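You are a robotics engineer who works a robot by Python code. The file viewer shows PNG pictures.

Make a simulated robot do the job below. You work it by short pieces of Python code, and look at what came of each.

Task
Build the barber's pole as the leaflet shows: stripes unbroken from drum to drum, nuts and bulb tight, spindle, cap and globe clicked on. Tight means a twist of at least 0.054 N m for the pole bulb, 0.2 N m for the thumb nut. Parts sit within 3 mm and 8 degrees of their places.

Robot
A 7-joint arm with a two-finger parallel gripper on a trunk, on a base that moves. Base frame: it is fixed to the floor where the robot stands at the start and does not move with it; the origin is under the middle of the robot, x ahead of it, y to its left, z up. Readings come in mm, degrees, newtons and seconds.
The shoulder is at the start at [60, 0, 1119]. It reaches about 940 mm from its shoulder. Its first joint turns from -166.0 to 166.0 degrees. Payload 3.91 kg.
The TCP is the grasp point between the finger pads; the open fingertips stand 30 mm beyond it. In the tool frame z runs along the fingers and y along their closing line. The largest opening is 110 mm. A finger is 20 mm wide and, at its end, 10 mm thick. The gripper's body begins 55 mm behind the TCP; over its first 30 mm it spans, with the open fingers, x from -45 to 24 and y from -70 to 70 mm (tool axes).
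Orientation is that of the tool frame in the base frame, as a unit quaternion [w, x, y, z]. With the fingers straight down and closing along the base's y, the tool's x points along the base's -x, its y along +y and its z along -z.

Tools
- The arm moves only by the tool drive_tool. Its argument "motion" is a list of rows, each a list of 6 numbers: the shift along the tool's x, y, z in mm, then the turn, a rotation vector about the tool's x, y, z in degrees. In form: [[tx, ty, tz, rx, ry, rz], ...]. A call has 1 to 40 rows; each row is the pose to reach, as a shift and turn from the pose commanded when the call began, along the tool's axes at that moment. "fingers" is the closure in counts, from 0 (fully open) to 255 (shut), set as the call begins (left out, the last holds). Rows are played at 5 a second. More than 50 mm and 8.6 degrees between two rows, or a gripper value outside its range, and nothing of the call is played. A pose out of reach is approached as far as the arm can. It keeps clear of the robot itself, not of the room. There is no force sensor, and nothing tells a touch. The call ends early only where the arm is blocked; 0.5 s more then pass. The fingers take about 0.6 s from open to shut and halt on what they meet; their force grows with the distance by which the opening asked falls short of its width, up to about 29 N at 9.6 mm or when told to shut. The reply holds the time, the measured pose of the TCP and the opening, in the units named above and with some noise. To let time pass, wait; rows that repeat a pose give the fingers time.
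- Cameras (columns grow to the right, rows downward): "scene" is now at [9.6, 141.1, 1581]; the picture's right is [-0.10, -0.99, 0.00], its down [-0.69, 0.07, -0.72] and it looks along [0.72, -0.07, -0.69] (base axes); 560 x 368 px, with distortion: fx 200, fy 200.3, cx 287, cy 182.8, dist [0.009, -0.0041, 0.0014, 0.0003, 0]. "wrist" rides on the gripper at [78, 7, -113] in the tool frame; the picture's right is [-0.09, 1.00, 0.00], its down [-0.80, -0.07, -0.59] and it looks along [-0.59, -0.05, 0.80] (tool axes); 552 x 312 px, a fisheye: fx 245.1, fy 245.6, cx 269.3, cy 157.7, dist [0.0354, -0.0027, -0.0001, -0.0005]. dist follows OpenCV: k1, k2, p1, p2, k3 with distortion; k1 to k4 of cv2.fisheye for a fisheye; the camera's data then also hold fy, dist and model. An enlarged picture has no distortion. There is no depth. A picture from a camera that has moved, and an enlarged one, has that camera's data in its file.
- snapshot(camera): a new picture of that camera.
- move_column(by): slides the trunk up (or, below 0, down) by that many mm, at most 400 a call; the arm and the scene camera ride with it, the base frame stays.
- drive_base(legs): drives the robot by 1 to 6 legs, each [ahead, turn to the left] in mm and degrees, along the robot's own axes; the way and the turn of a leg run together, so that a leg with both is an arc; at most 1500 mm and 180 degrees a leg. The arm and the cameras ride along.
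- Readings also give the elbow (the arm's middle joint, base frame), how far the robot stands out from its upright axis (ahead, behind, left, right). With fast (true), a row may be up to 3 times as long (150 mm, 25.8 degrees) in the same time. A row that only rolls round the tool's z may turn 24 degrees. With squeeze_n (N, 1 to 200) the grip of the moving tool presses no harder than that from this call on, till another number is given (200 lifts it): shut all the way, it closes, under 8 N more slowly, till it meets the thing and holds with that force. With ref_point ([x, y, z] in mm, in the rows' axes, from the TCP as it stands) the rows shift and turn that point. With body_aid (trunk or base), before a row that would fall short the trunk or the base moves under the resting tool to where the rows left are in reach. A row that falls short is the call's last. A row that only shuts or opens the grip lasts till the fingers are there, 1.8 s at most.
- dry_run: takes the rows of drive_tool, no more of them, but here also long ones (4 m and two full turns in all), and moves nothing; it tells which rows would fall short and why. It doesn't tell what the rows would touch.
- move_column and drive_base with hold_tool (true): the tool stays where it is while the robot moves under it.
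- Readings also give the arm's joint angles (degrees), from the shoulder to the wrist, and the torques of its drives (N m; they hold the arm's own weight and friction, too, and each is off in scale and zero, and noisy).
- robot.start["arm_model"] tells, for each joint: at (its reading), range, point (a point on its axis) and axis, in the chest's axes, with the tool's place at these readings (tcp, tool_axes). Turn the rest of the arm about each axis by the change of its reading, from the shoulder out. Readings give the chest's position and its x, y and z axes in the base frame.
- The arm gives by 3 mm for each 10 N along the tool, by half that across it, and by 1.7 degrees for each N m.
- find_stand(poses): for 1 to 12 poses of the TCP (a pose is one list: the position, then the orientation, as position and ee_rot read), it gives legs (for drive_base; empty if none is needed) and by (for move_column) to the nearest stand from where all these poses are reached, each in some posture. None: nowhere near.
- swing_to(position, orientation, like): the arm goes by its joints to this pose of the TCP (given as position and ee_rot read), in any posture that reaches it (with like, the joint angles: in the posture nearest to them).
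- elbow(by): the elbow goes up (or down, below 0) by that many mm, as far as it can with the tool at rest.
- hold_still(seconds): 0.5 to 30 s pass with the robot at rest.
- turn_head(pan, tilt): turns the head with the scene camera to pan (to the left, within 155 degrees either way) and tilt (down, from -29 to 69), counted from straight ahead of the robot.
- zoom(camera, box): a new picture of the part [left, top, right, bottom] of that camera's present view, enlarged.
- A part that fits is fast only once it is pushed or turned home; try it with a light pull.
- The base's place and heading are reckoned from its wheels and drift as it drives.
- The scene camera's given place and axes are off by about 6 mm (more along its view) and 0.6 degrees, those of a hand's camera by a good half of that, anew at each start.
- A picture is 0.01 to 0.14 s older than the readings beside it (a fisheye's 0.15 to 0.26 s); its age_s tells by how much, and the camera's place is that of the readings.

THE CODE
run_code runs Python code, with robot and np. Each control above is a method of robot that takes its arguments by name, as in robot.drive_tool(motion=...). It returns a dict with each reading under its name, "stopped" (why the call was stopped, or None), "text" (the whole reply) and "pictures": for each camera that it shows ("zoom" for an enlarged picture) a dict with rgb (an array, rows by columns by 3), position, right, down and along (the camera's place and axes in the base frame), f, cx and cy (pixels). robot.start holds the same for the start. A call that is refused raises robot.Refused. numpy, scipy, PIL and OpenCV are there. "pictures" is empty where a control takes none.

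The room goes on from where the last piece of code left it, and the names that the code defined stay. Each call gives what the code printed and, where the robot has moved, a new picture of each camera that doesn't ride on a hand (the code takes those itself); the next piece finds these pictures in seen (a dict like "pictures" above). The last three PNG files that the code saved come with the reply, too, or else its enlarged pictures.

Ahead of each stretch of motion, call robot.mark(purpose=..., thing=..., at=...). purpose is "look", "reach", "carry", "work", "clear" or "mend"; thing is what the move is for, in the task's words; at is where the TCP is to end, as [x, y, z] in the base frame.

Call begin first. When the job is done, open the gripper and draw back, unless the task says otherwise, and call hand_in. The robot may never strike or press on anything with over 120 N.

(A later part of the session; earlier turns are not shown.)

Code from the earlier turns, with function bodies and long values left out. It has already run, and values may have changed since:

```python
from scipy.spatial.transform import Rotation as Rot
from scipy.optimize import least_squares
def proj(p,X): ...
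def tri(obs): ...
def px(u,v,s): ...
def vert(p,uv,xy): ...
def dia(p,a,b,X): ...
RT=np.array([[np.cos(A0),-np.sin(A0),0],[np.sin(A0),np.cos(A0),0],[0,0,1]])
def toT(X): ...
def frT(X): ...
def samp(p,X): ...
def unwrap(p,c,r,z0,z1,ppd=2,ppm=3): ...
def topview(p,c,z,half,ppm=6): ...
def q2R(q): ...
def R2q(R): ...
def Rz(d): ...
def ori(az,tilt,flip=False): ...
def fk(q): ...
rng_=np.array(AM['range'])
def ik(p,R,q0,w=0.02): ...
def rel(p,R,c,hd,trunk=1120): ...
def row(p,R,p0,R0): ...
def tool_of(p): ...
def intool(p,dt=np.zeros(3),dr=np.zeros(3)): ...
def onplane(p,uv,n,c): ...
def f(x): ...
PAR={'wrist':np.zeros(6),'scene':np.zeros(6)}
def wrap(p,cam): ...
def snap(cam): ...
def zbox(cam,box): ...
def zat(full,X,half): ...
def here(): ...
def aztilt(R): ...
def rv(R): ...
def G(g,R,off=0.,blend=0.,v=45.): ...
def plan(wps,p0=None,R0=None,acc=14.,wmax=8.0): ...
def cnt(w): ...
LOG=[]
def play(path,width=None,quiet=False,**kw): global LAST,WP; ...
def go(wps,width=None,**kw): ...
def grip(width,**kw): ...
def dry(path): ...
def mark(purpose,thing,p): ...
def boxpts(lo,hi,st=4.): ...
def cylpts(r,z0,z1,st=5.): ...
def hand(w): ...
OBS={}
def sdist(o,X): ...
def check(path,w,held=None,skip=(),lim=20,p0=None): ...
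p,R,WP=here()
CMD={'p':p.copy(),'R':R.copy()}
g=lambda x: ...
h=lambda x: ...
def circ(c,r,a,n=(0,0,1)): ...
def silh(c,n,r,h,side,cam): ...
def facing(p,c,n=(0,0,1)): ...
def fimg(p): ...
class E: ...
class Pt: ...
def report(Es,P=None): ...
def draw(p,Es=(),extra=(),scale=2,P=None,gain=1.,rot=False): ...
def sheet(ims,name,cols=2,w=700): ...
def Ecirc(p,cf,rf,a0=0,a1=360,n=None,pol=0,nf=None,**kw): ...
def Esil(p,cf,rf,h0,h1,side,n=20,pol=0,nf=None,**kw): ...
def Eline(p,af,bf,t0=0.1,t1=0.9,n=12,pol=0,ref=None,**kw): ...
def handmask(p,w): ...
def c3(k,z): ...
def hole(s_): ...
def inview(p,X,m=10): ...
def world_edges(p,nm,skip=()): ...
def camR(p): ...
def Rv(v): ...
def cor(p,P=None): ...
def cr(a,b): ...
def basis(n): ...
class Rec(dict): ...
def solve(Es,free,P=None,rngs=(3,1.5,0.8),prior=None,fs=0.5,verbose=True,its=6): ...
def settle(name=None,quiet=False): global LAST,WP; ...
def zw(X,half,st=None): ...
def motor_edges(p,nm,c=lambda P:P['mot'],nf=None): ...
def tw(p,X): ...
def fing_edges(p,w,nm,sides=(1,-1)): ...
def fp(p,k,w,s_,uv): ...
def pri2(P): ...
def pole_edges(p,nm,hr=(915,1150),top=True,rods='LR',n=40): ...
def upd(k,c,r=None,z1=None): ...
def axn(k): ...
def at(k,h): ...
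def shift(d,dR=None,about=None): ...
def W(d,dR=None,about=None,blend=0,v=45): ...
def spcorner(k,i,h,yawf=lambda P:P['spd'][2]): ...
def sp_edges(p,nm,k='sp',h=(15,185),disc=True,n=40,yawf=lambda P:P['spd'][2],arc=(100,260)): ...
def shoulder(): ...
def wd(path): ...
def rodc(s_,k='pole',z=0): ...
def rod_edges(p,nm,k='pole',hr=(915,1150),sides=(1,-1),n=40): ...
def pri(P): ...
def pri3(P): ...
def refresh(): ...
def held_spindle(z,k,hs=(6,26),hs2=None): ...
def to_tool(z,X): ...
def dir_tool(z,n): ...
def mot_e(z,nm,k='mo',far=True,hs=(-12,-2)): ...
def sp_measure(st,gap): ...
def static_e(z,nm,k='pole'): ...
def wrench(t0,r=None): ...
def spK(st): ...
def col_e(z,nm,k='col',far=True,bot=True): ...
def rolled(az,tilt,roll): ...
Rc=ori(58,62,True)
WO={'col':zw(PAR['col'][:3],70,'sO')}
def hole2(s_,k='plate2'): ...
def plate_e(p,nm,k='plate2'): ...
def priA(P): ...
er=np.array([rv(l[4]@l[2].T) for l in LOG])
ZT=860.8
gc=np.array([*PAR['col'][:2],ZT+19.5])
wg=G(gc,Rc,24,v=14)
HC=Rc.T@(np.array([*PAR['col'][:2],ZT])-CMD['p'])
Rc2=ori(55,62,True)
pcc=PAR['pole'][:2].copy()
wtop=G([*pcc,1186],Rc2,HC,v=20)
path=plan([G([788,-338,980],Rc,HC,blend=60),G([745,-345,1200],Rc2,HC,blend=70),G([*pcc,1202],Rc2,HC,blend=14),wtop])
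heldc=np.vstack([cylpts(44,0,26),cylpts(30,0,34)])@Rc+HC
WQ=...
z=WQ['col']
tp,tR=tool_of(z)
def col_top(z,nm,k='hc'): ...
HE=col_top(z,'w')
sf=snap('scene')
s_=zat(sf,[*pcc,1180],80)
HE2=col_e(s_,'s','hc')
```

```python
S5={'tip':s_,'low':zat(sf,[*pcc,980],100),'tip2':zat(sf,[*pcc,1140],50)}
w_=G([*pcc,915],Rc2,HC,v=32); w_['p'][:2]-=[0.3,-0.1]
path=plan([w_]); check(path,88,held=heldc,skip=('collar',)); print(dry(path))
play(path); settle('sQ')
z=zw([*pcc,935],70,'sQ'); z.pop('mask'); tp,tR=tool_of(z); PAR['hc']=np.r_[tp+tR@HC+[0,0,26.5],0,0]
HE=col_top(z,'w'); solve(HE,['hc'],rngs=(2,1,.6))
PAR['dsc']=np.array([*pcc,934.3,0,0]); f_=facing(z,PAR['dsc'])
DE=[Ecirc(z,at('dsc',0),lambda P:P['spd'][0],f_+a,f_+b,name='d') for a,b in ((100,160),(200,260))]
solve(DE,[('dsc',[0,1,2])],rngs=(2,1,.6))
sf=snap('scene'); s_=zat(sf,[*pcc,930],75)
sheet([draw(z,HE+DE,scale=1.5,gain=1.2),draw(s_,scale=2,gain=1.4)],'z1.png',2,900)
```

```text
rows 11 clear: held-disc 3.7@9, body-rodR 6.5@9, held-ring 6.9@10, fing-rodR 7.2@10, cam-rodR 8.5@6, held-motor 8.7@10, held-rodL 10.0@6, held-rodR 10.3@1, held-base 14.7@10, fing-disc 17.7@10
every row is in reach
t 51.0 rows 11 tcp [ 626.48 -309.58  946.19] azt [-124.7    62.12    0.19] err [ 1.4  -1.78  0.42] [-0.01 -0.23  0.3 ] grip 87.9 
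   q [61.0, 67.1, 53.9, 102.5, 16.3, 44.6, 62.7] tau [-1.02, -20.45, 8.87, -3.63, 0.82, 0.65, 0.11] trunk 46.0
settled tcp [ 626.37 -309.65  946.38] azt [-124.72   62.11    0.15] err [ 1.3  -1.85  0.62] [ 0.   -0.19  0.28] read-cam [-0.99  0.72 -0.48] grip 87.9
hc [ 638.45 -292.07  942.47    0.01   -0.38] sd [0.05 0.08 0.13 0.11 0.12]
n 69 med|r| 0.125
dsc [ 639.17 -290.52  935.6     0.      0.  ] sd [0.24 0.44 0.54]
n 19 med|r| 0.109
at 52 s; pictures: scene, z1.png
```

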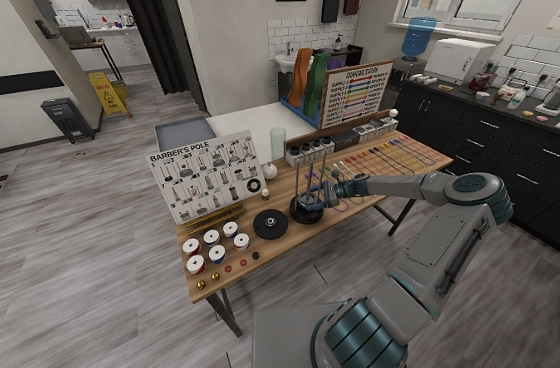

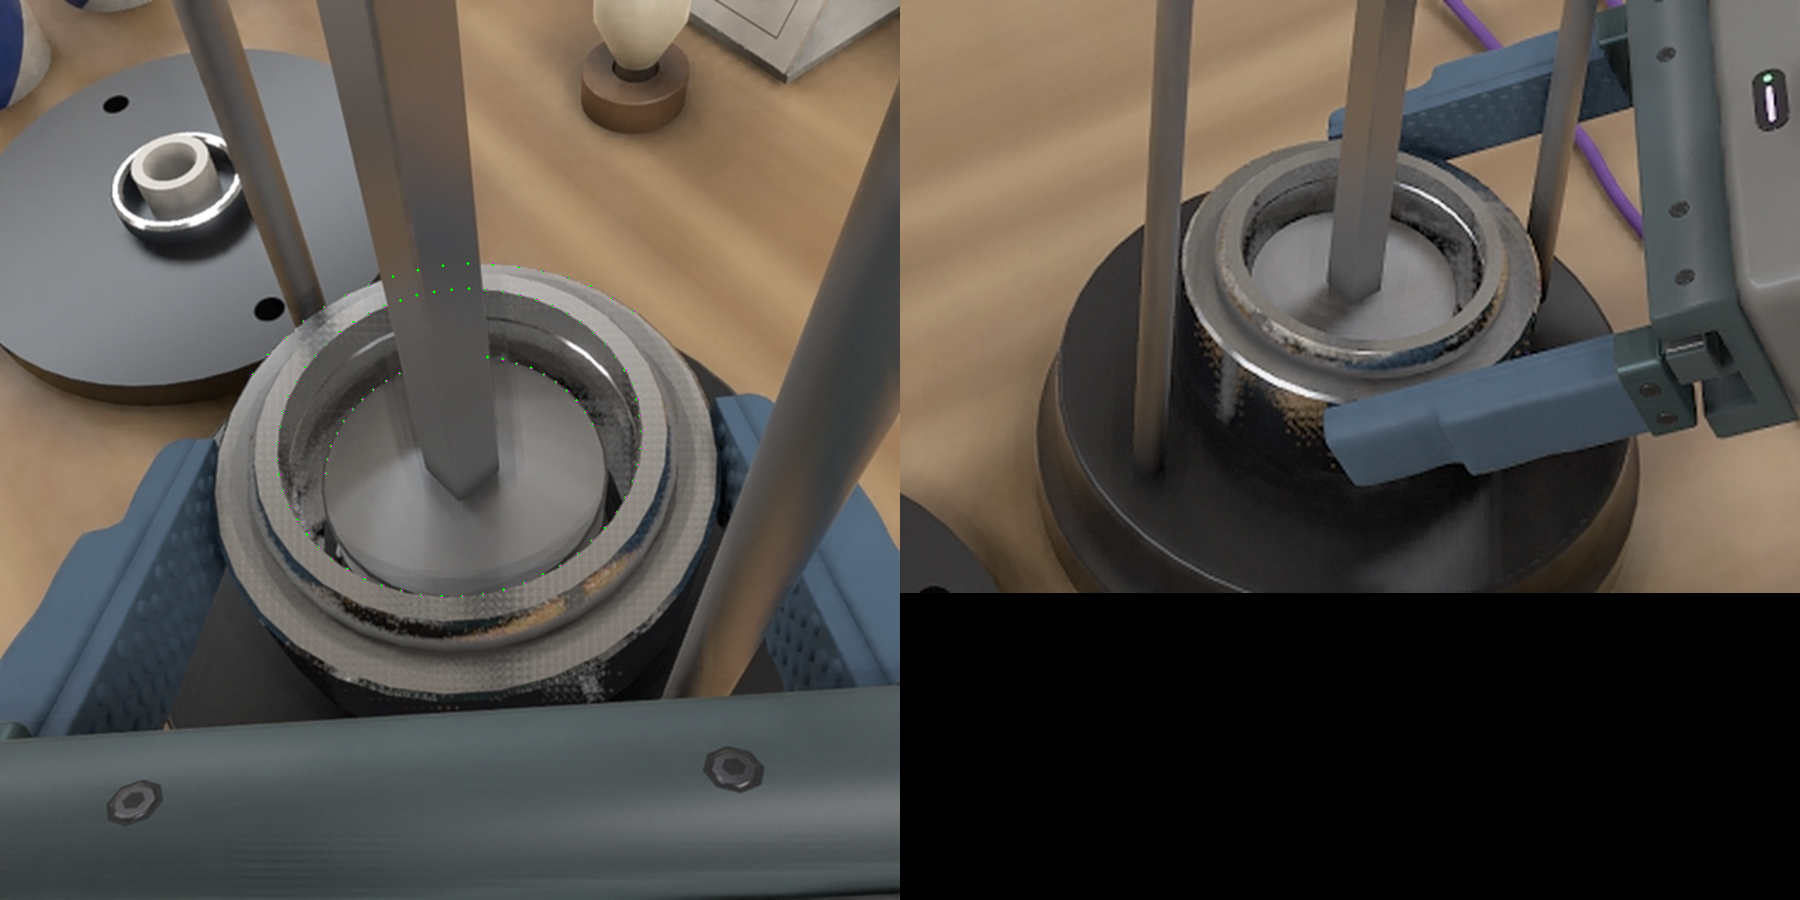

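```python
A_=rod_edges(z,'w',hr=(940,1010),n=25)+[e for e in plate_e(z,'w') if 'plate' not in e.name]
solve(A_,['sQ'],rngs=(2.5,1.5,.7),prior=lambda P:np.r_[P['sQ'][:3]/1.5,P['sQ'][3:]/.05*.5]); report(A_)
solve(HE,['hc'],rngs=(2,1,.6)); solve(DE,[('dsc',[0,1])],rngs=(2,1,.6))
PAR['hc2']=PAR['hc'].copy(); HE2=col_top(s_,'s','hc2')[:1]+col_e(s_,'s','hc2')[2:3]; solve(HE2,[('hc2',[0,1])],rngs=(1.5,1,.6))
print(PAR['pole'])
```

```text
sQ [-1.23  0.49 -0.21 -0.02 -0.01  0.09] sd [0.07 0.05 0.19 0.03 0.04 0.03]
n 138 med|r| 0.185
wrod1 18 mean 0.06 mad 0.11 | wrod1 19 mean -0.01 mad 0.35 | wrod-1 17 mean -0.34 mad 0.67 | wrod-1 24 mean -0.13 mad 0.14 | wph 20 mean 0.24 mad 0.24 | wph 20 mean 0.17 mad 0.17 | wsockI 20 mean 0.05 mad 0.07 | 
hc [ 637.19 -291.56  942.26   -0.     -0.37] sd [0.05 0.08 0.13 0.11 0.12]
n 69 med|r| 0.129
dsc [ 637.83 -290.18  935.6     0.      0.  ] sd [0.06 0.07]
n 20 med|r| 0.142
hc2 [ 636.6  -291.33  942.26   -0.     -0.37] sd [0.05 0.04]
n 66 med|r| 0.293
[ 637.53 -290.54   -0.95]
at 52 s; pictures: none, as the robot has not moved
```

```python
tau0=LAST['joint torques']
go([W([0.5,0.9,-14.9],v=5)]); settle('sR'); print(wrench(tau0))
z=zw([*pcc,925],70,'sR'); z.pop('mask'); PAR['hc'][:3]=[637.5,-290.5,927.5]
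A_=rod_edges(z,'w',hr=(930,1000),n=25)+[e for e in plate_e(z,'w') if 'plate' not in e.name]
solve(A_,['sR'],rngs=(2.5,1.5,.7),prior=lambda P:np.r_[P['sR'][:3]/1.5,P['sR'][3:]/.05*.5])
HE=col_top(z,'w'); solve(HE,['hc'],rngs=(2,1,.6))
sheet([draw(z,HE,scale=1.5,gain=1.2)],'z1.png',1,828)
def ikT(g,R,off,trunk,q0):
    p=frT(np.array(g,float)-R[:,2]*off)-np.array([137.2,0.5,trunk]); Rb=RT@R
    def f(q):
        P,Q,_,_=fk(q); return np.r_[(P-p),200*Rot.from_matrix(Q@Rb.T).as_rotvec(),0.5*(q[2]-q0[2]),0.002*(q-q0)]
    s=least_squares(f,q0,bounds=(rng_[:,0],rng_[:,1])); return s.x.round(0)
for tr in (1120,1000,900,820):
    print(tr)
    for k,g,R in [('top',[638,-290,1165],ori(0,42)),('mid',[638,-290,1060],ori(0,42)),('low',[638,-290,955],ori(0,42)),('FM',[621,114,884],ori(-14,42)),('FR',[624,19,884],ori(-5,42)),('FL',[621,190,884],ori(38,42)),('BM',[697,114,884],ori(15,42))]:
        print('  ',k,ikT(g,R,22,tr,np.array([-np.degrees(np.arctan2(g[1]+80,g[0]-330))-24,20,0,120,20,20,-20.])))
```

```text
t 52.6 rows 4 tcp [ 625.57 -307.33  931.23] azt [-124.52   62.25    0.24] err [-0.   -0.43  0.37] [ 0.07 -0.34  0.48] grip 87.9 
   q [60.4, 68.6, 53.0, 102.1, 16.0, 43.9, 61.7] tau [-0.91, -19.92, 7.95, -3.22, 0.55, 0.41, 0.05] trunk 46.0
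settled tcp [ 625.7  -307.3   931.22] azt [-124.52   62.24    0.24] err [ 0.12 -0.4   0.35] [ 0.06 -0.34  0.48] read-cam [ 0.39 -0.3  -0.22] grip 87.9
(array([ 0.67, -0.42,  2.7 ]), array([0.04, 0.12, 0.13]))
sR [ 0.21 -0.51  0.26 -0.01 -0.    0.  ] sd [0.06 0.04 0.17 0.03 0.04 0.03]
n 141 med|r| 0.164
hc [ 638.01 -290.11  927.57   -0.18   -0.18] sd [0.05 0.09 0.14 0.12 0.13]
n 69 med|r| 0.187
1120
   top [ 10.   3.   0. 121.  51.  29. -74.]
   mid [  10.   13.    0.  128.   86.   22. -113.]
   low [ 10.  28.   0. 131. -56. -27.  26.]
   FM [-63.  39.  -0. 130.  64. -36. -15.]
   FR [-45.  37.  -0. 140.  28. -40.  -2.]
   FL [-53.  39.   0. 131. -11. -32.   3.]
   BM [-47.  41.   0. 125.  11. -28.  -4.]
1000
   top [ 10.  -2.  -0. 106.  33.  44. -52.]
   mid [ 10.   2.   0. 119.  47.  31. -70.]
   low [  10.   12.    0.  128.   80.   23. -106.]
   FM [-63.  21.  -0. 130.  90. -32. -46.]
   FR [-45.  15.  -0. 141.  50. -23. -28.]
   FL [-53.  20.   0. 131. -25. -15.  17.]
   BM [-47.  24.  -0. 125.  26. -12. -20.]
900
   top [ 10.  -2.  -0.  90.  26.  59. -41.]
   mid [ 10.  -2.  -0. 107.  33.  44. -52.]
   low [ 10.   3.   0. 120.  48.  30. -71.]
   FM [-63.   9.  -0. 125. -65.  36. 104.]
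   FR [-45.   1.  -0. 135. -75.  18.  94.]
   FL [-53.   8.   0. 126.  58.   7. -64.]
   BM [-47.  13.  -0. 120. -44.   8.  49.]
820
   top [ 10.   1.   0.  73.  24.  71. -35.]
   mid [ 10.  -3.  -0.  94.  27.  55. -44.]
   low [ 10.  -2.  -0. 110.  36.  40. -56.]
   FM [-63.   2.  -0. 118. -51.  43.  86.]
   FR [-45.  -6.   0. 128. -42.  26.  59.]
   FL [-53.   1.  -0. 119.  19.  19. -25.]
   BM [-47.   6.  -0. 114. -16.  19.  21.]
at 53 s; pictures: scene, z1.png
```

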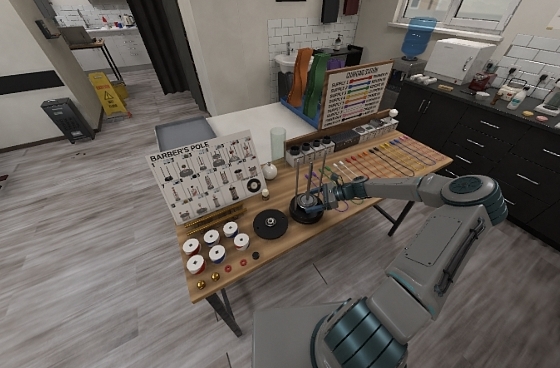

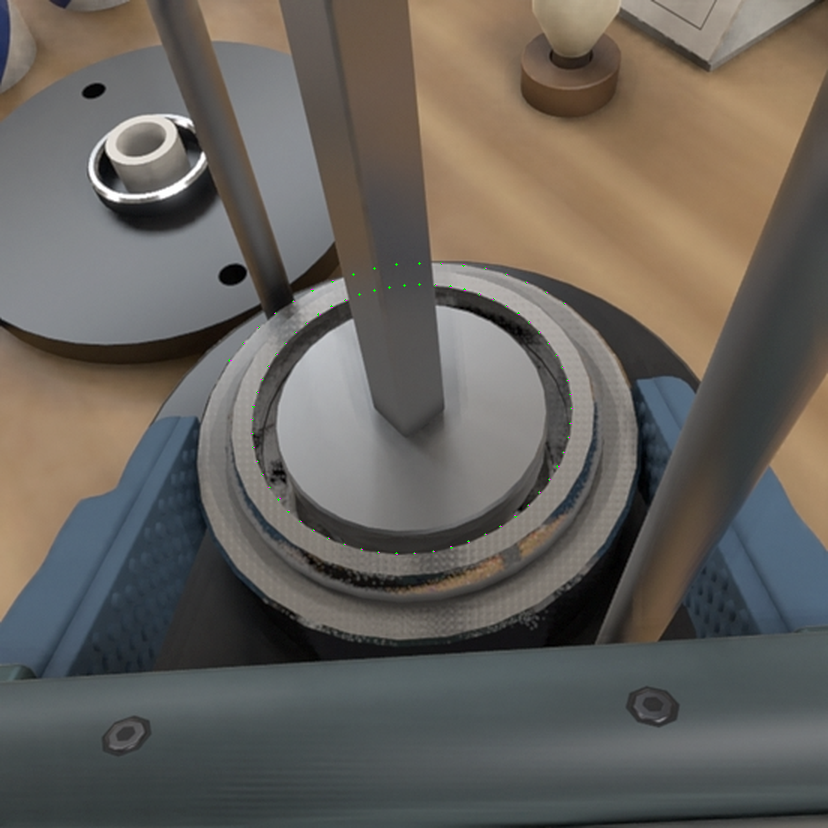

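```python
OBS['collar']=('cyl',*pcc,44,ZT,927.5); OBS['lip']=('cyl',*pcc,36,ZT,935.6); OBS.pop('ring'); OBS.pop('motor'); OBS.pop('disc')
d_=np.array([np.cos(np.radians(55)),np.sin(np.radians(55)),0])
wmid=G([545,-170,1030],ori(-8,26),0)
path=plan([W(-d_*85+[0,0,35],blend=25,v=30),G([520,-385,1030],rolled(35,48,125),0,blend=80),G([510,-290,1045],rolled(12,33,60),0,blend=80),wmid])
check(path,98); print(wd(path),dry(path))
```

```text
rows 23 clear: fing-collar 4.6@0, fing-base 11.8@0, fing-rodR 12.1@2, fing-lip 12.6@0, body-rodR 15.5@0, cam-rodR 17.3@0
[518. 522. 528. 530. 517. 503. 489. 474. 459. 443. 427. 410. 392. 374. 356. 340. 328. 319. 312. 307. 305. 304. 303.] every row is in reach
at 53 s; pictures: scene
```

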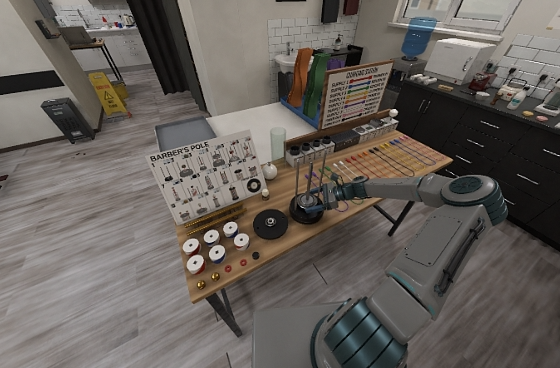

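```python
mark('clear','collar',wmid); grip(98)
play(path)
print(toT(LAST['elbow']))
```

```text
t 53.7 rows 1 tcp [ 625.56 -307.5   931.01] azt [-125.16   62.14    0.14] err [-0.02 -0.61  0.15] [ 0.03 -0.19 -0.16] grip 97.9 
   q [60.7, 68.7, 53.0, 102.4, 16.2, 43.3, 61.6] tau [-0.61, -19.34, 8.65, -2.9, 0.76, 0.51, 0.05] trunk 46.0
t 58.8 rows 23 tcp [ 545.07 -170.34 1029.17] azt [-7.86 26.02 -0.08] err [ 0.07 -0.34 -0.83] [-0.08 -0.01  0.14] grip 97.9 
   q [38.4, 8.3, 49.8, 143.2, -33.0, 6.3, 25.1] tau [-0.6, -7.02, 1.92, -6.5, 0.16, -0.42, -0.05] trunk 46.0
[ 238.91 -138.16 1492.8 ]
at 59 s; pictures: scene
```

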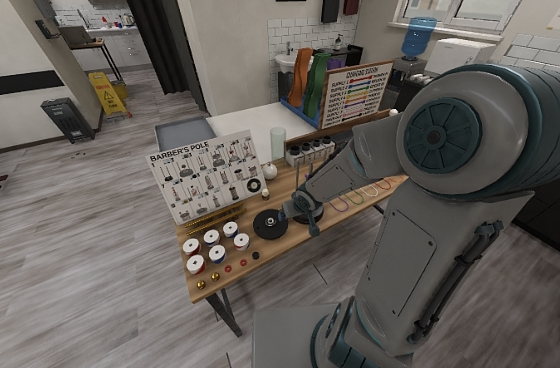

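```python
mark('reach','drum',CMD['p'])
LAST=r=robot.move_column(by=-280,hold_tool=True); print(r['text'])
p,R=settle('sS')
```

```text
t: 60.4
position: [567.2, 69.2, 1030.1]
ee_rot: [0.223, -0.138, 0.964, 0.031]
grip_width: 97.9
joint angles: [70.8, 6.6, 82.7, 141.4, -18.9, 12.3, 11.4]
joint torques: [-0.68, -2.23, 1.6, -6.37, -0.12, -0.66, 0.08]
elbow: [242.9, -33.1, 1466.6]
out of reach, approached as far as the arm can: row 1
trunk travel left (down, up): [-532.0, 78.0]
robot x, y, heading: [137.1, -3.2, -0.1]
stands out: [468.0, 250.0, 258.0, 258.0]
chest position: [135.3, 0.1, 1087.8]
chest axes: [[1.0, -0.0023, 0.0], [0.0023, 1.0, -0.0001], [0.0, 0.0001, 1.0]]
head pan, tilt: [-5.9, 43.8]
settled tcp [ 544.71 -170.15 1028.87] azt [-7.87 26.02 -0.04] err [-0.29 -0.15 -1.13] [-0.05 -0.01  0.13] read-cam [ 0.45 -0.29  0.93] grip 97.9
at 61 s; pictures: scene
```

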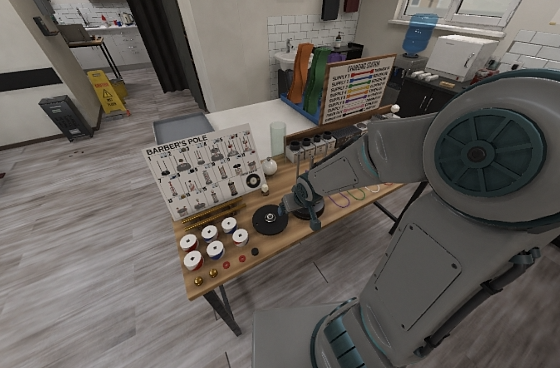

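```python
def jac(q):
    P_,R_,pts,axs=fk(q); return P_,R_,np.vstack([np.cross(axs,(P_-pts)/1000).T,axs.T])
def emu(q0,path,chest,k=0.0,qr=None,sub=1,lam=1e-4):
    q=np.array(q0,float); out=[]
    for p,R in path:
        pt=frT(p)-chest; Rt=RT@R
        for it in range(40):
            P_,R_,J=jac(q); e=np.r_[(pt-P_)/1000,np.radians(rv(Rt@R_.T))]
            if np.linalg.norm(e)<1e-4: break
            Ji=J.T@np.linalg.inv(J@J.T+lam*np.eye(6)); dq=np.degrees(Ji@e)
            if k and it==0: dq+=(np.eye(7)-np.linalg.pinv(J)@J)@(k*(qr-q))
            m=np.abs(dq).max(); q=np.clip(q+dq*min(1,5/m),rng_[:,0],rng_[:,1])
        out.append(q.copy())
    return np.array(out)
q0=[60.7,68.7,53.0,102.4,16.2,43.3,61.6]
for k in (0,0.01,0.03): print(k,emu(q0,path,np.array([137.2,0.5,1119.5]),k,np.array([0,15,0,100,0,50,0.]))[-1])
print('real',LOG[-1][5])
```

```text
0 [ 39.69   8.3   50.88 143.48 -32.79   6.33  24.97]
0.01 [ 35.06   7.58  45.87 143.49 -24.06   5.84  16.42]
0.03 [ 28.42   6.83  38.79 143.49 -12.38   5.46   4.96]
real [38.4, 8.3, 49.8, 143.2, -33.0, 6.3, 25.1]
at 61 s; pictures: none, as the robot has not moved
```

```python
PSI={'dFL':132,'dFM':261,'dFR':359,'dBL':105,'dBM':200,'dBR':295}
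order=['dFM','dFR','dFL','dBM','dBR']
def cycle(k,i,p0,R0,az0=None):
    az=PSI[k]-(273+90*i)+(-1); az=(az+180)%360-180; Rd=ori(az,42); g=np.array([*PAR[k],ZT+22]); Rp=ori(-1,42)
    a=plan([G(g+[0,0,45],Rd,22+15,blend=30),G(g,Rd,22)],p0,R0)
    b=plan([G(g+[0,0,90],Rd,22,blend=60),G([630,-170,1235],Rp,22,blend=70),G([*pcc,1222],Rp,22,blend=30),G([*pcc,1168],Rp,22)],*a[-1])
    c=plan([G([*pcc,934+22+32*i],Rp,22,v=25)],*b[-1])
    zc=934+22+32*i
    d=plan([G([590,pcc[1],zc+25],Rp,22,blend=25),G([585,-150,max(zc,1010)],ori(-8,30),22,blend=60),G([610,-50,990],ori(-8,33),22)],*c[-1])
    return a,b,c,d
for tr,q0 in [(1088,LAST['joint angles']),(1088,[-12,5,0,141,0,12,0]),(1165,[-12,5,0,141,0,12,0]),(980,[-12,5,0,141,0,12,0]),(900,[-12,0,0,130,0,30,0]),(830,[-12,0,0,130,0,30,0])]:
    ch=np.array([137.2,0.5,tr]); p0,R0=CMD['p'],CMD['R']; q=emu(q0,[(p0,R0)],ch)[-1]; print('trunk',tr,q.round(0))
    for i,k in enumerate(order):
        segs=cycle(k,i,p0,R0); s=''
        for sg in segs:
            Q=emu(q,sg,ch); dq=np.abs(np.diff(np.vstack([q,Q]),axis=0)).max(); lim=(np.minimum(Q-rng_[:,0],rng_[:,1]-Q)).min(); q=Q[-1]
            s+=' %s d%.0f m%.0f |'%(np.round(q).astype(int).tolist() if sg is not segs[3] else '',dq,lim)
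        p0,R0=segs[-1][-1]; print('  ',k,s)
```

```text
trunk 1088 [ 74.   7.  86. 142. -18.  13.  11.]
   dFM  [-24, 45, 44, 131, -113, 60, 145] d48 m2 | [-22, 1, -32, 117, 44, 33, -65] d38 m12 | [-13, 25, -27, 131, 112, 34, -135] d9 m16 |  d43 m6 |
   dFR  [-53, 32, -9, 141, 26, -33, 1] d14 m4 | [-95, -39, -77, 117, 130, -36, -165] d42 m6 | [-135, -23, -139, 130, 118, 9, -151] d17 m8 |  d17 m5 |
   dFL  [-164, -84, -99, 133, 46, -64, -105] d15 m0 | [-114, -78, -57, 117, 93, -78, -145] d7 m0 | [-109, -84, -76, 129, 77, -64, -139] d4 m0 |  d10 m0 |
   dBM  [-164, -84, -99, 126, 46, -71, -95] d9 m0 | [-118, -83, -53, 117, 90, -84, -145] d7 m0 | [-110, -84, -71, 127, 81, -68, -140] d4 m0 |  d10 m0 |
   dBR  [-155, -82, -101, 129, 48, -59, -105] d6 m2 | [-111, -73, -60, 117, 97, -72, -146] d7 m3 | [-110, -79, -68, 125, 87, -67, -141] d3 m5 |  d10 m5 |
trunk 1088 [ -5.   1.   3. 142.  15.  12. -22.]
   dFM  [-63, 34, -1, 131, -113, 34, 160] d60 m2 | [-90, -23, -84, 117, -16, 26, -13] d24 m12 | [-132, -30, -136, 131, -23, -10, -14] d7 m11 |  d54 m0 |
   dFR  [-164, -72, -107, 141, -132, 80, 116] d21 m0 | [-112, -75, -59, 117, -85, 75, 35] d9 m0 | [-109, -84, -81, 130, -107, 60, 43] d4 m0 |  d10 m0 |
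   dFL  [-164, -84, -99, 133, -134, 64, 75] d6 m0 | [-114, -78, -57, 117, -87, 78, 35] d7 m0 | [-109, -84, -76, 129, -103, 64, 41] d4 m0 |  d10 m0 |
   dBM  [-164, -84, -99, 126, -134, 71, 85] d9 m0 | [-118, -83, -53, 117, -90, 84, 35] d7 m0 | [-110, -84, -71, 127, -99, 68, 40] d4 m0 |  d10 m0 |
   dBR  [-155, -82, -101, 129, -132, 59, 75] d6 m2 | [-111, -73, -60, 117, -83, 72, 34] d7 m3 | [-110, -79, -68, 125, -93, 67, 39] d3 m5 |  d10 m5 |
trunk 1165 [  7.  14.  17. 145.   7.  -4. -14.]
   dFM  [-54, 47, 10, 128, 57, -45, -12] d11 m0 | [-100, -30, -94, 125, 136, -17, -170] d60 m0 | [-152, -35, -147, 133, 145, 23, -172] d12 m0 |  d11 m0 |
   dFR  [-164, -45, -147, 147, 164, 58, -172] d12 m0 | [-100, -30, -94, 125, 137, -17, -171] d68 m0 | [-148, -31, -147, 132, 143, 19, -172] d11 m0 |  d13 m0 |
   dFL  [-164, -53, -147, 143, 164, 57, -172] d8 m0 | [-100, -30, -94, 125, 136, -17, -170] d32 m0 | [-143, -28, -147, 132, 139, 15, -172] d11 m0 |  d15 m0 |
   dBM  [-164, -47, -147, 135, 164, 48, -172] d7 m0 | [-100, -30, -94, 125, 137, -17, -170] d49 m0 | [-134, -26, -138, 131, 134, 9, -168] d11 m2 |  d23 m0 |
   dBR  [-164, -47, -147, 131, 164, 39, -172] d6 m0 | [-100, -30, -94, 125, 137, -17, -170] d34 m0 | [-122, -26, -123, 130, 131, 1, -166] d9 m2 |  d53 m0 |
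trunk 980 [-10. -11.  -1. 131.   6.  34. -11.]
   dFM  [-17, 27, 53, 130, -94, 52, 128] d29 m10 | [-10, -3, -19, 103, 28, 46, -46] d24 m17 | [-6, 10, -17, 127, 75, 25, -99] d9 m20 |  d28 m14 |
   dFR  [-4, 17, 46, 140, -114, 31, 131] d42 m7 | [-19, -3, -28, 103, 27, 46, -45] d34 m7 | [-17, 7, -28, 124, 65, 28, -88] d7 m23 |  d24 m15 |
   dFL  [-42, 18, 13, 131, -14, -10, 5] d12 m13 | [91, 30, 109, 103, -27, 46, -2] d43 m13 | [84, 29, 92, 121, -33, 22, 1] d4 m26 |  d9 m3 |
   dBM  [105, -25, 147, 125, -42, -11, 53] d33 m0 | [96, 24, 108, 103, -16, 43, -11] d46 m0 | [89, 24, 95, 118, -18, 25, -11] d4 m29 |  d10 m0 |
   dBR  [115, -23, 144, 128, 118, 22, -121] d53 m0 | [103, 16, 108, 103, 1, 42, -24] d26 m0 | [96, 17, 98, 115, 2, 29, -28] d4 m32 |  d13 m0 |
trunk 900 [-12. -15.  -2. 121.   3.  48.  -9.]
   dFM  [-10, 15, 58, 126, -76, 47, 110] d21 m19 | [-2, -2, -12, 90, 25, 58, -39] d19 m22 | [-3, 2, -13, 120, 49, 30, -70] d5 m27 |  d19 m23 |
   dFR  [53, -12, 92, 135, -40, 7, 63] d21 m12 | [0, -2, -10, 90, 25, 58, -39] d19 m12 | [-1, 0, -11, 116, 42, 34, -62] d4 m31 |  d16 m25 |
   dFL  [-24, 9, 32, 127, 15, 4, -23] d9 m20 | [8, -2, -2, 90, 25, 58, -40] d7 m21 | [7, -1, -3, 113, 37, 38, -56] d4 m34 |  d14 m25 |
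   dBM  [-17, 15, 34, 120, -70, 13, 71] d19 m25 | [31, -3, 20, 90, 27, 59, -41] d23 m27 | [30, -2, 19, 108, 35, 42, -53] d4 m39 |  d11 m25 |
   dBR  [4, 13, 42, 124, -15, 5, 3] d12 m23 | [54, -3, 42, 90, 29, 60, -42] d20 m24 | [53, -4, 41, 104, 35, 48, -51] d4 m43 |  d8 m25 |
trunk 830 [-12. -16.  -2. 110.   3.  59.  -8.]
   dFM  [-7, 5, 58, 120, -57, 45, 91] d16 m27 | [4, 0, -6, 75, 23, 70, -34] d14 m28 | [3, -1, -7, 112, 36, 38, -55] d5 m35 |  d14 m33 |
   dFR  [19, -12, 58, 129, -16, 19, 36] d8 m18 | [10, 0, 1, 75, 23, 70, -34] d9 m19 | [10, -2, 0, 108, 33, 43, -51] d5 m39 |  d13 m34 |
   dFL  [-13, 3, 41, 121, 14, 16, -21] d6 m26 | [17, 0, 7, 75, 23, 70, -34] d7 m27 | [16, -3, 6, 103, 30, 47, -48] d5 m44 |  d11 m34 |
   dBM  [1, 11, 53, 115, -41, 21, 42] d16 m32 | [37, 1, 27, 75, 23, 69, -34] d15 m33 | [37, -3, 26, 98, 30, 53, -46] d5 m47 |  d9 m34 |
   dBR  [22, 8, 61, 118, -1, 16, -9] d12 m29 | [53, 1, 44, 75, 22, 69, -34] d10 m30 | [54, -4, 42, 92, 30, 58, -44] d5 m47 |  d7 m34 |
at 61 s; pictures: none, as the robot has not moved
```

```python
def chest(): return np.array([137.2,0.5,1119.4-(LAST['trunk travel left (down, up)'][1]-46)])
def ikq(p,R,q0,ch=None,j3=None):
    ch=chest() if ch is None else ch; pt=frT(p)-ch; Rb=RT@R; q0=np.array(q0,float); j3=q0[2] if j3 is None else j3
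    def f(q):
        P,Q,_,_=fk(q); return np.r_[(P-pt),200*Rot.from_matrix(Q@Rb.T).as_rotvec(),0.3*(q[2]-j3),0.002*(q-q0)]
    return least_squares(f,np.clip(q0,rng_[:,0]+1,rng_[:,1]-1),bounds=(rng_[:,0],rng_[:,1])).x
def jpath(qa,qb,n=20):
    out=[]
    for t in np.linspace(0,1,n+1)[1:]:
        P,Q,_,_=fk(np.array(qa)*(1-t)+np.array(qb)*t); out.append((toT(P+chest()),RT.T@Q))
    return out
w_=G([575,0,1020],ori(-8,22),0)
qb=ikq(w_['p'],w_['R'],[-40,10,0,135,0,15,0],j3=-10); print(qb)
jp=jpath(LAST['joint angles'],qb); check(jp,98,lim=60); print(np.array([p for p,R in jp])[::3])
q=qb
for tr in np.linspace(1088,825,8): q=emu(q,[(w_['p'],w_['R'])],np.array([137.2,0.5,tr]))[-1]; print(round(tr),q.round(0))
```

```text
[-49.76   7.12 -10.   134.38 -22.55  19.75  43.78]
rows 20 clear: 
[[ 549.87 -161.14 1026.12]
 [ 557.49 -136.44 1020.25]
 [ 563.53 -111.53 1015.39]
 [ 568.18  -86.46 1012.18]
 [ 571.62  -61.14 1011.2 ]
 [ 573.91  -35.39 1012.94]
 [ 574.96   -8.98 1017.71]]
1088 [-50.   7. -10. 134. -23.  20.  44.]
1050 [-49.   3.  -9. 132. -19.  27.  39.]
1013 [-49.  -1.  -8. 129. -16.  33.  36.]
975 [-49.  -4.  -8. 125. -15.  40.  34.]
938 [-49.  -6.  -8. 120. -14.  46.  32.]
900 [-49.  -8.  -8. 116. -13.  53.  31.]
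863 [-49.  -9.  -8. 110. -12.  59.  30.]
825 [-50.  -9.  -8. 104. -12.  65.  28.]
at 61 s; pictures: none, as the robot has not moved
```

```python
def swing(w_,like):
    global LAST,WP
    LAST=r=robot.swing_to(position=[float(x) for x in frT(w_['p'])],orientation=R2q(RT@w_['R']),like=[float(x) for x in like])
    CMD['p'],CMD['R']=w_['p'].copy(),w_['R'].copy(); p,R,WP=here()
    print('t',r['t'],r['stopped'],'err',p-CMD['p'],rv(R@CMD['R'].T),'read',toT(r['position'])-CMD['p'],r['joint angles']); return r
mark('reach','drum',w_)
r=swing(w_,qb)
if not r['stopped']:
    LAST=r=robot.move_column(by=-260,hold_tool=True); print(r['text'])
    settle('sT')
```

```text
t 65.7 None err [-0.52 -1.5   0.64] [ 0.02  0.21 -0.12] read [-0.19 -0.05  0.  ] [-47.1, 7.2, -7.2, 134.0, -22.9, 20.2, 44.0]
t: 70.1
position: [524.3, 237.2, 1021.1]
ee_rot: [0.188, -0.139, 0.972, 0.026]
grip_width: 97.9
joint angles: [-50.2, -8.5, -8.6, 104.3, -11.5, 64.6, 28.3]
joint torques: [-0.79, -7.58, 0.92, -8.95, -0.24, -0.49, 0.06]
elbow: [186.9, -17.1, 1208.8]
trunk travel left (down, up): [-272.0, 338.0]
robot x, y, heading: [137.1, -3.2, -0.1]
stands out: [423.0, 250.0, 302.0, 258.0]
chest position: [136.4, 0.0, 828.2]
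chest axes: [[1.0, -0.0023, 0.0], [0.0023, 1.0, -0.0001], [0.0, 0.0001, 1.0]]
head pan, tilt: [-5.9, 43.8]
settled tcp [ 574.28   -1.73 1020.66] azt [-8.13 21.81  0.01] err [-0.72 -1.73  0.66] [ 0.04  0.19 -0.13] read-cam [ 1.27  2.11 -0.06] grip 97.9
at 71 s; pictures: scene
```

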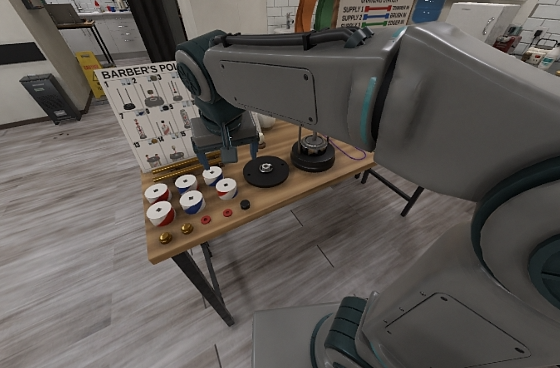

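```python
DK=['dFL','dFM','dFR','dBL','dBM','dBR']
WT={k:zw([*PAR[k],885],42,'sT') for k in DK}
for k in DK: PAR['y'+k]=np.array([float(PSI[k])])
PAR['hole']=np.array([5.6])
def sq_pt(cf,yf,hf,i,nf=None):
    def f(P):
        e1,e2,_=basis(nf(P) if nf else (0,0,1)); a=np.radians(yf(P)+45+90*i); return np.array(cf(P),float)+hf(P)*np.sqrt(2)*(np.cos(a)*e1+np.sin(a)*e2)
    return f
def hole_e(z,cf,yf,nm,nf=None):
    return [Eline(z,sq_pt(cf,yf,lambda P:P['hole'][0],i,nf),sq_pt(cf,yf,lambda P:P['hole'][0],i+1,nf),.15,.85,n=10,pol=1,ref=lambda P,t:np.array(cf(P),float),thr=10,name=nm+'h') for i in range(4)]
DE=[]
for k in DK:
    cf=c3(k,lambda P:P['drum'][1]); DE+=[Ecirc(WT[k],cf,lambda P:P['drum'][0],pol=-1,thr=15,n=48,name=k)]+hole_e(WT[k],cf,lambda P,k=k:P['y'+k][0],k)
solve([e for e in DE if e.name in DK],['sT'],rngs=(3,1.5,.7),prior=lambda P:np.r_[P['sT'][:3]/1.5,P['sT'][3:]/.1*.5])
solve(DE,DK+['y'+k for k in DK]+['hole',('drum',[0])],rngs=(1.5,.8,.5)); report(DE)
sheet([draw(WT[k],DE,scale=1.2,rot=True) for k in DK],'z1.png',3,600)
```

```text
sT [-0.17  1.93 -0.3   0.02  0.01  0.09] sd [0.04 0.04 0.06 0.01 0.01 0.01]
n 271 med|r| 0.228
dFL [620.05 190.39] sd [0.02 0.02]
dFM [620.23 114.2 ] sd [0.02 0.02]
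dFR [623.62  19.43] sd [0.02 0.01]
dBL [696.29 190.62] sd [0.02 0.02]
dBM [696.5  114.39] sd [0.02 0.02]
dBR [696.74  38.21] sd [0.02 0.02]
ydFL [130.03] sd [0.4]
ydFM [260.14] sd [0.39]
ydFR [358.06] sd [0.37]
ydBL [105.06] sd [0.44]
ydBM [200.22] sd [0.41]
ydBR [295.23] sd [0.38]
hole [5.37] sd [0.01]
drum [ 27.68 892.5 ] sd [0.01]
n 510 med|r| 0.116
dFL 48 mean 0.15 mad 0.20 | dFLh 10 mean 0.16 mad 0.16 | dFLh 10 mean 0.08 mad 0.08 | dFLh 10 mean -0.01 mad 0.04 | dFLh 10 mean -0.22 mad 0.22 | dFM 47 mean 0.03 mad 0.08 | dFMh 10 mean -0.03 mad 0.04 | dFMh 10 mean -0.07 mad 0.07 | dFMh 10 mean -0.11 mad 0.11 | dFMh 10 mean -0.05 mad 0.05 | dFR 48 mean -0.07 mad 0.08 | dFRh 10 mean 0.32 mad 0.32 | dFRh 10 mean -0.07 mad 0.07 | dFRh 10 mean 0.22 mad 0.22 | dFRh 10 mean -0.05 mad 0.05 | dBL 48 mean 0.02 mad 0.14 | dBLh 10 mean 0.18 mad 0.18 | dBLh 10 mean -0.02 mad 0.06 | dBLh 10 mean -0.05 mad 0.05 | dBLh 10 mean -0.17 mad 0.17 | dBM 37 mean -0.01 mad 0.15 | dBMh 10 mean 0.26 mad 0.26 | dBMh 10 mean 0.07 mad 0.07 | dBMh 10 mean 0.25 mad 0.25 | dBMh 10 mean -0.07 mad 0.07 | dBR 42 mean -0.05 mad 0.15 | dBRh 10 mean 0.02 mad 0.05 | dBRh 10 mean -0.22 mad 0.22 | dBRh 10 mean -0.14 mad 0.14 | dBRh 10 mean -0.02 mad 0.10 |
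at 71 s; pictures: z1.png
```

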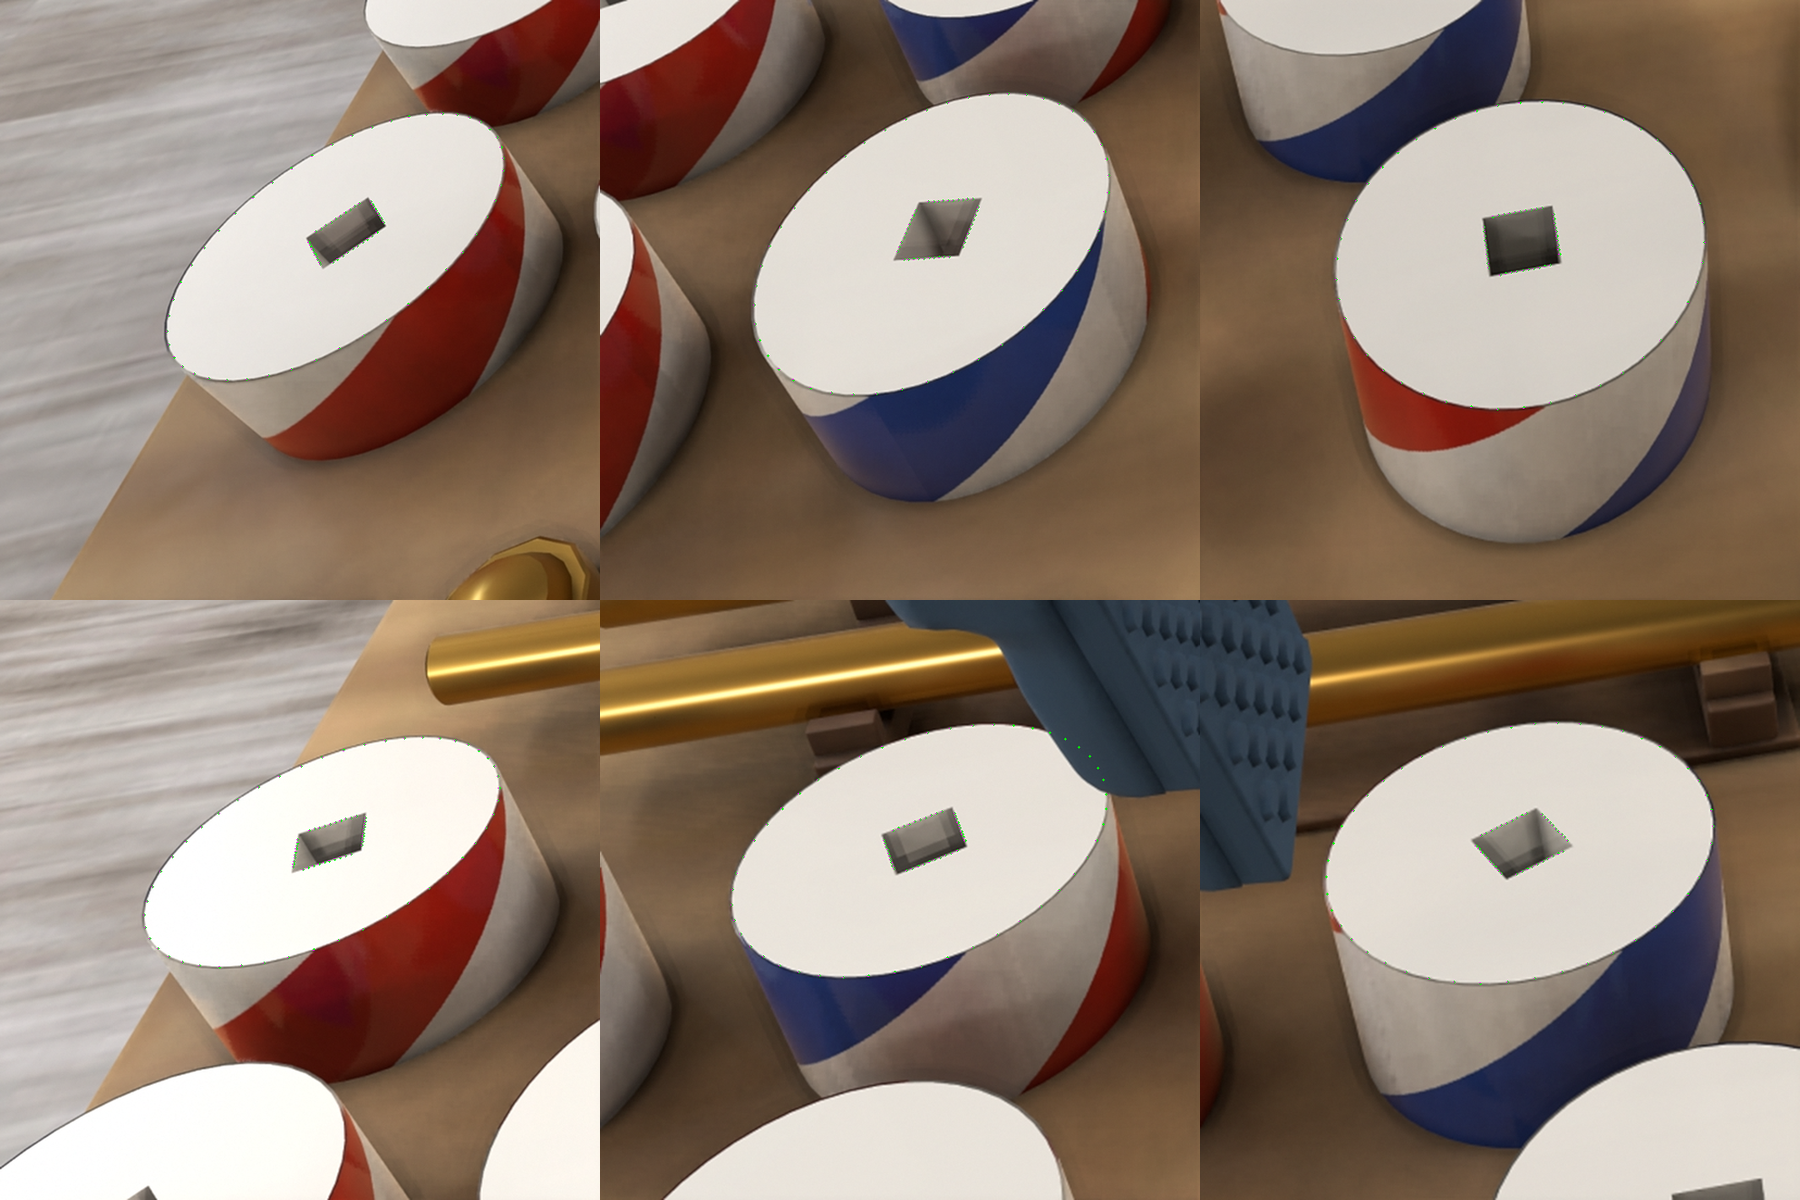

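```python
PAR['dr']=np.array([27.9,32.,90.])  # side radius, height, twist
def helix(k,j):
    def f(P,t,c):
        e1,e2,n=basis(axn(k)(P)); a=np.radians(P[k][5]+90*j+P['dr'][2]*t/P['dr'][1])
        return P[k][:3]+np.outer(t,n)+P['dr'][0]*(np.outer(np.cos(a),e1)+np.outer(np.sin(a),e2))
    return f
def helix_e(z,k,nm,lim=60,h=(2,30)):
    f_=facing(z,PAR[k]); Es=[]
    for j in range(4):
        t=np.arange(h[0],h[1],1.); a=(PAR[k][5]+90*j+90*t/32-f_+180)%360-180; t=t[np.abs(a)<lim]
        if len(t)>2: Es.append(E(z,helix(k,j),t,thr=12,name=nm+'x%d'%j))
    return Es
for k in DK:
    PAR['q']=np.r_[PAR[k],PAR['drum'][1]-32,0,0,PAR['y'+k]]; PAR['dr'][2]=90
    HE=helix_e(WT[k],'q',k,h=(2,30) if k[1]=='F' else (10,30)); solve(HE,[('q',[5]),('dr',[2])],rngs=(1.5,.8),verbose=False)
    print(k,'hole yaw',PAR['y'+k],'stripe phase',PAR['q'][5].round(1),'twist',PAR['dr'][2].round(1),sum(e.ok.sum() for e in HE))
PAR['dr'][2]=90
PAR['spn']=np.array([637.6,-290.4,934.3,0,0]); PAR['spy']=np.array([2.8])
yf=lambda P:P['spy'][0]
SN=sp_edges(S5['tip2'],'t','spn',h=(150,190),disc=False,yawf=yf,n=25)+sp_edges(S5['low'],'l','spn',h=(10,150),disc=False,yawf=yf)+sp_edges(z,'w','spn',h=(10,70),disc=False,yawf=yf)
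SN+=sp_edges(WO['pole'],'O','spn',h=(10,70),disc=False,yawf=yf)
solve(SN,[('spn',[0,1,3,4]),'spy'],rngs=(1.2,.8,.5),prior=lambda P:P['spn'][3:]/.1); report(SN)
sheet([draw(p,SN,scale=1.5,gain=1.3) for p in (S5['tip2'],S5['low'],z,WO['pole'])],'z1.png',2,828)
```

```text
dFL hole yaw [130.03] stripe phase 131.2 twist 89.2 39
dFM hole yaw [260.14] stripe phase 261.4 twist 89.7 33
dFR hole yaw [358.06] stripe phase 359.8 twist 89.4 39
dBL hole yaw [105.06] stripe phase 106.5 twist 88.8 31
dBM hole yaw [200.22] stripe phase 201.3 twist 89.6 31
dBR hole yaw [295.23] stripe phase 296.0 twist 90.1 24
spn [ 637.81 -290.23  934.3    -0.08   -0.1 ] sd [0.02 0.02 0.02 0.02]
spy [1.77] sd [0.15]
n 358 med|r| 0.196
tc0 25 mean -0.02 mad 0.12 | tc1 25 mean 0.36 mad 0.36 | tc2 25 mean 0.13 mad 0.14 | lc0 40 mean -0.05 mad 0.12 | lc1 32 mean -0.09 mad 0.32 | lc2 39 mean -0.06 mad 0.14 | wc1 39 mean -0.11 mad 0.11 | wc2 22 mean -0.36 mad 0.36 | wc3 40 mean 0.30 mad 0.30 | Oc0 30 mean -0.06 mad 0.15 | Oc2 26 mean 0.18 mad 0.18 | Oc3 15 mean -1.05 mad 1.35 |
at 71 s; pictures: z1.png
```

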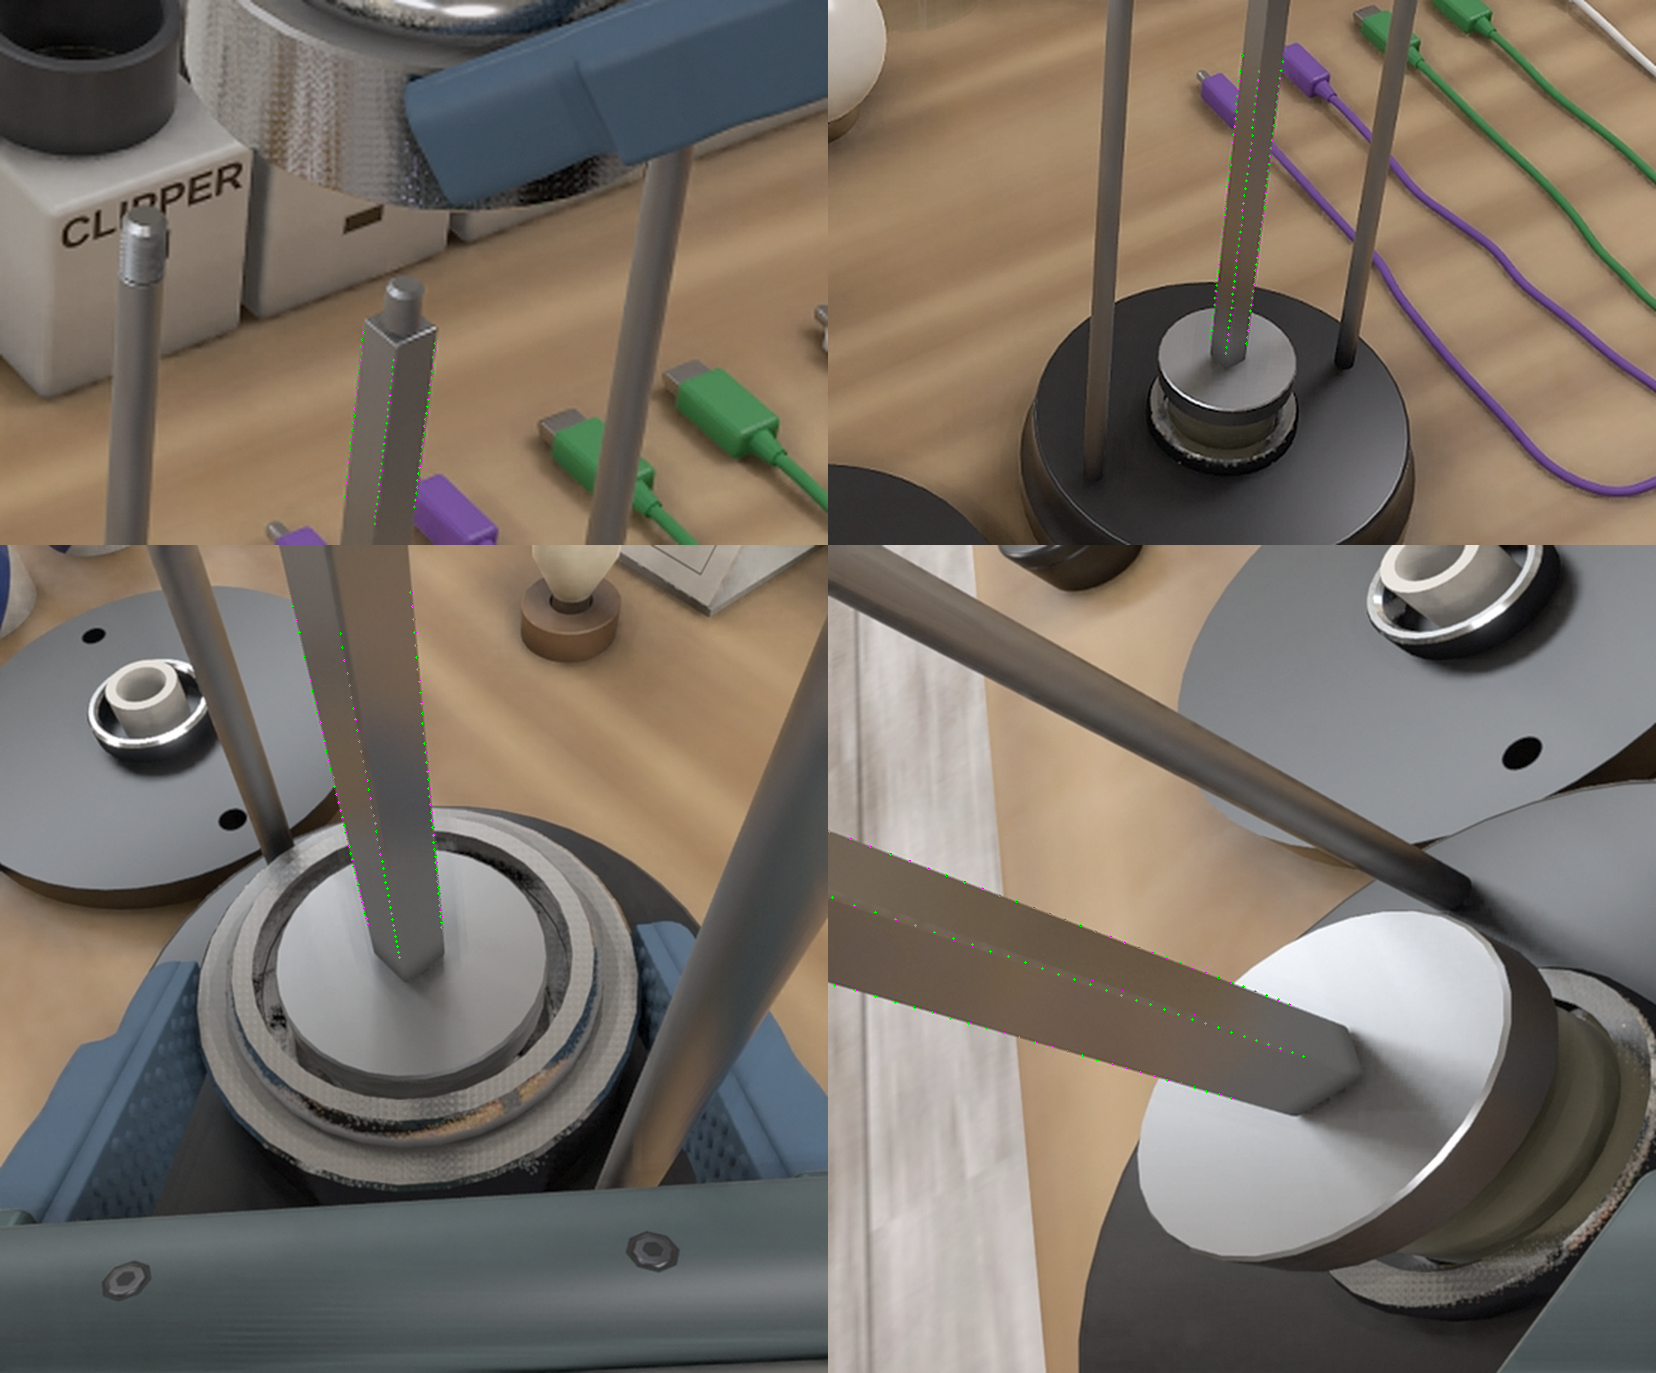

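```python
SPY=2.3; PHI=-1.; TILT=42.5; GH=21.; ZD0=934.3
OBS['spindle']=('cyl',637.6,-290.4,6.8,ZT,1138); OBS['w2']=('cyl',*PAR['w2'],11,ZT,865); OBS['n1']=('cyl',556,208,15,ZT,886); OBS['n2']=('cyl',556,156,15,ZT,886)
def wrap180(a): return (a+180)%360-180
def drum_grasp(k,i,phi=PHI):
    az=wrap180(phi+PAR['y'+k][0]-(270+SPY+90*i)); Rd=ori(az,TILT); g=np.array([*PAR[k],ZT+GH])
    return az,Rd,g
def sim(path):
    Q=emu(LAST['joint angles'],path,chest()); dq=np.abs(np.diff(np.vstack([LAST['joint angles'],Q]),axis=0)).max()
    return 'q %s dq %.0f margin %.0f'%(Q[-1].round(0),dq,np.minimum(Q-rng_[:,0],rng_[:,1]-Q).min())
k='dFM'; az,Rd,g=drum_grasp(k,0); print(az)
wg=G(g,Rd,22,v=16); path=plan([G(g+[0,0,32],Rd,22+16,blend=30),wg]); check(path,65,skip=(k,)); print(sim(path),dry(path))
mark('reach','drum',wg)
play(path,65)
z=zw(g,45); sheet([draw(z,scale=1.2,rot=True)],'z1.png',1,660)
```

```text
-13.160081131200911
rows 8 clear: fing-dFL -1.0@7, fing-table 8.3@7
q [-54.   3.   9. 120. -54.  42.  88.] dq 15 margin 27 every row is in reach
t 72.6 rows 8 tcp [605.98 118.09 900.02] azt [-13.11  42.45   0.38] err [0.23 0.5  2.  ] [ 0.38 -0.04  0.05] grip 64.5 
   q [-53.3, 2.8, 9.5, 119.5, -53.4, 41.4, 88.0] tau [-0.92, -8.45, 0.83, -6.39, -0.22, -0.2, -0.08] trunk 338.0
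at 73 s; pictures: scene, z1.png
```

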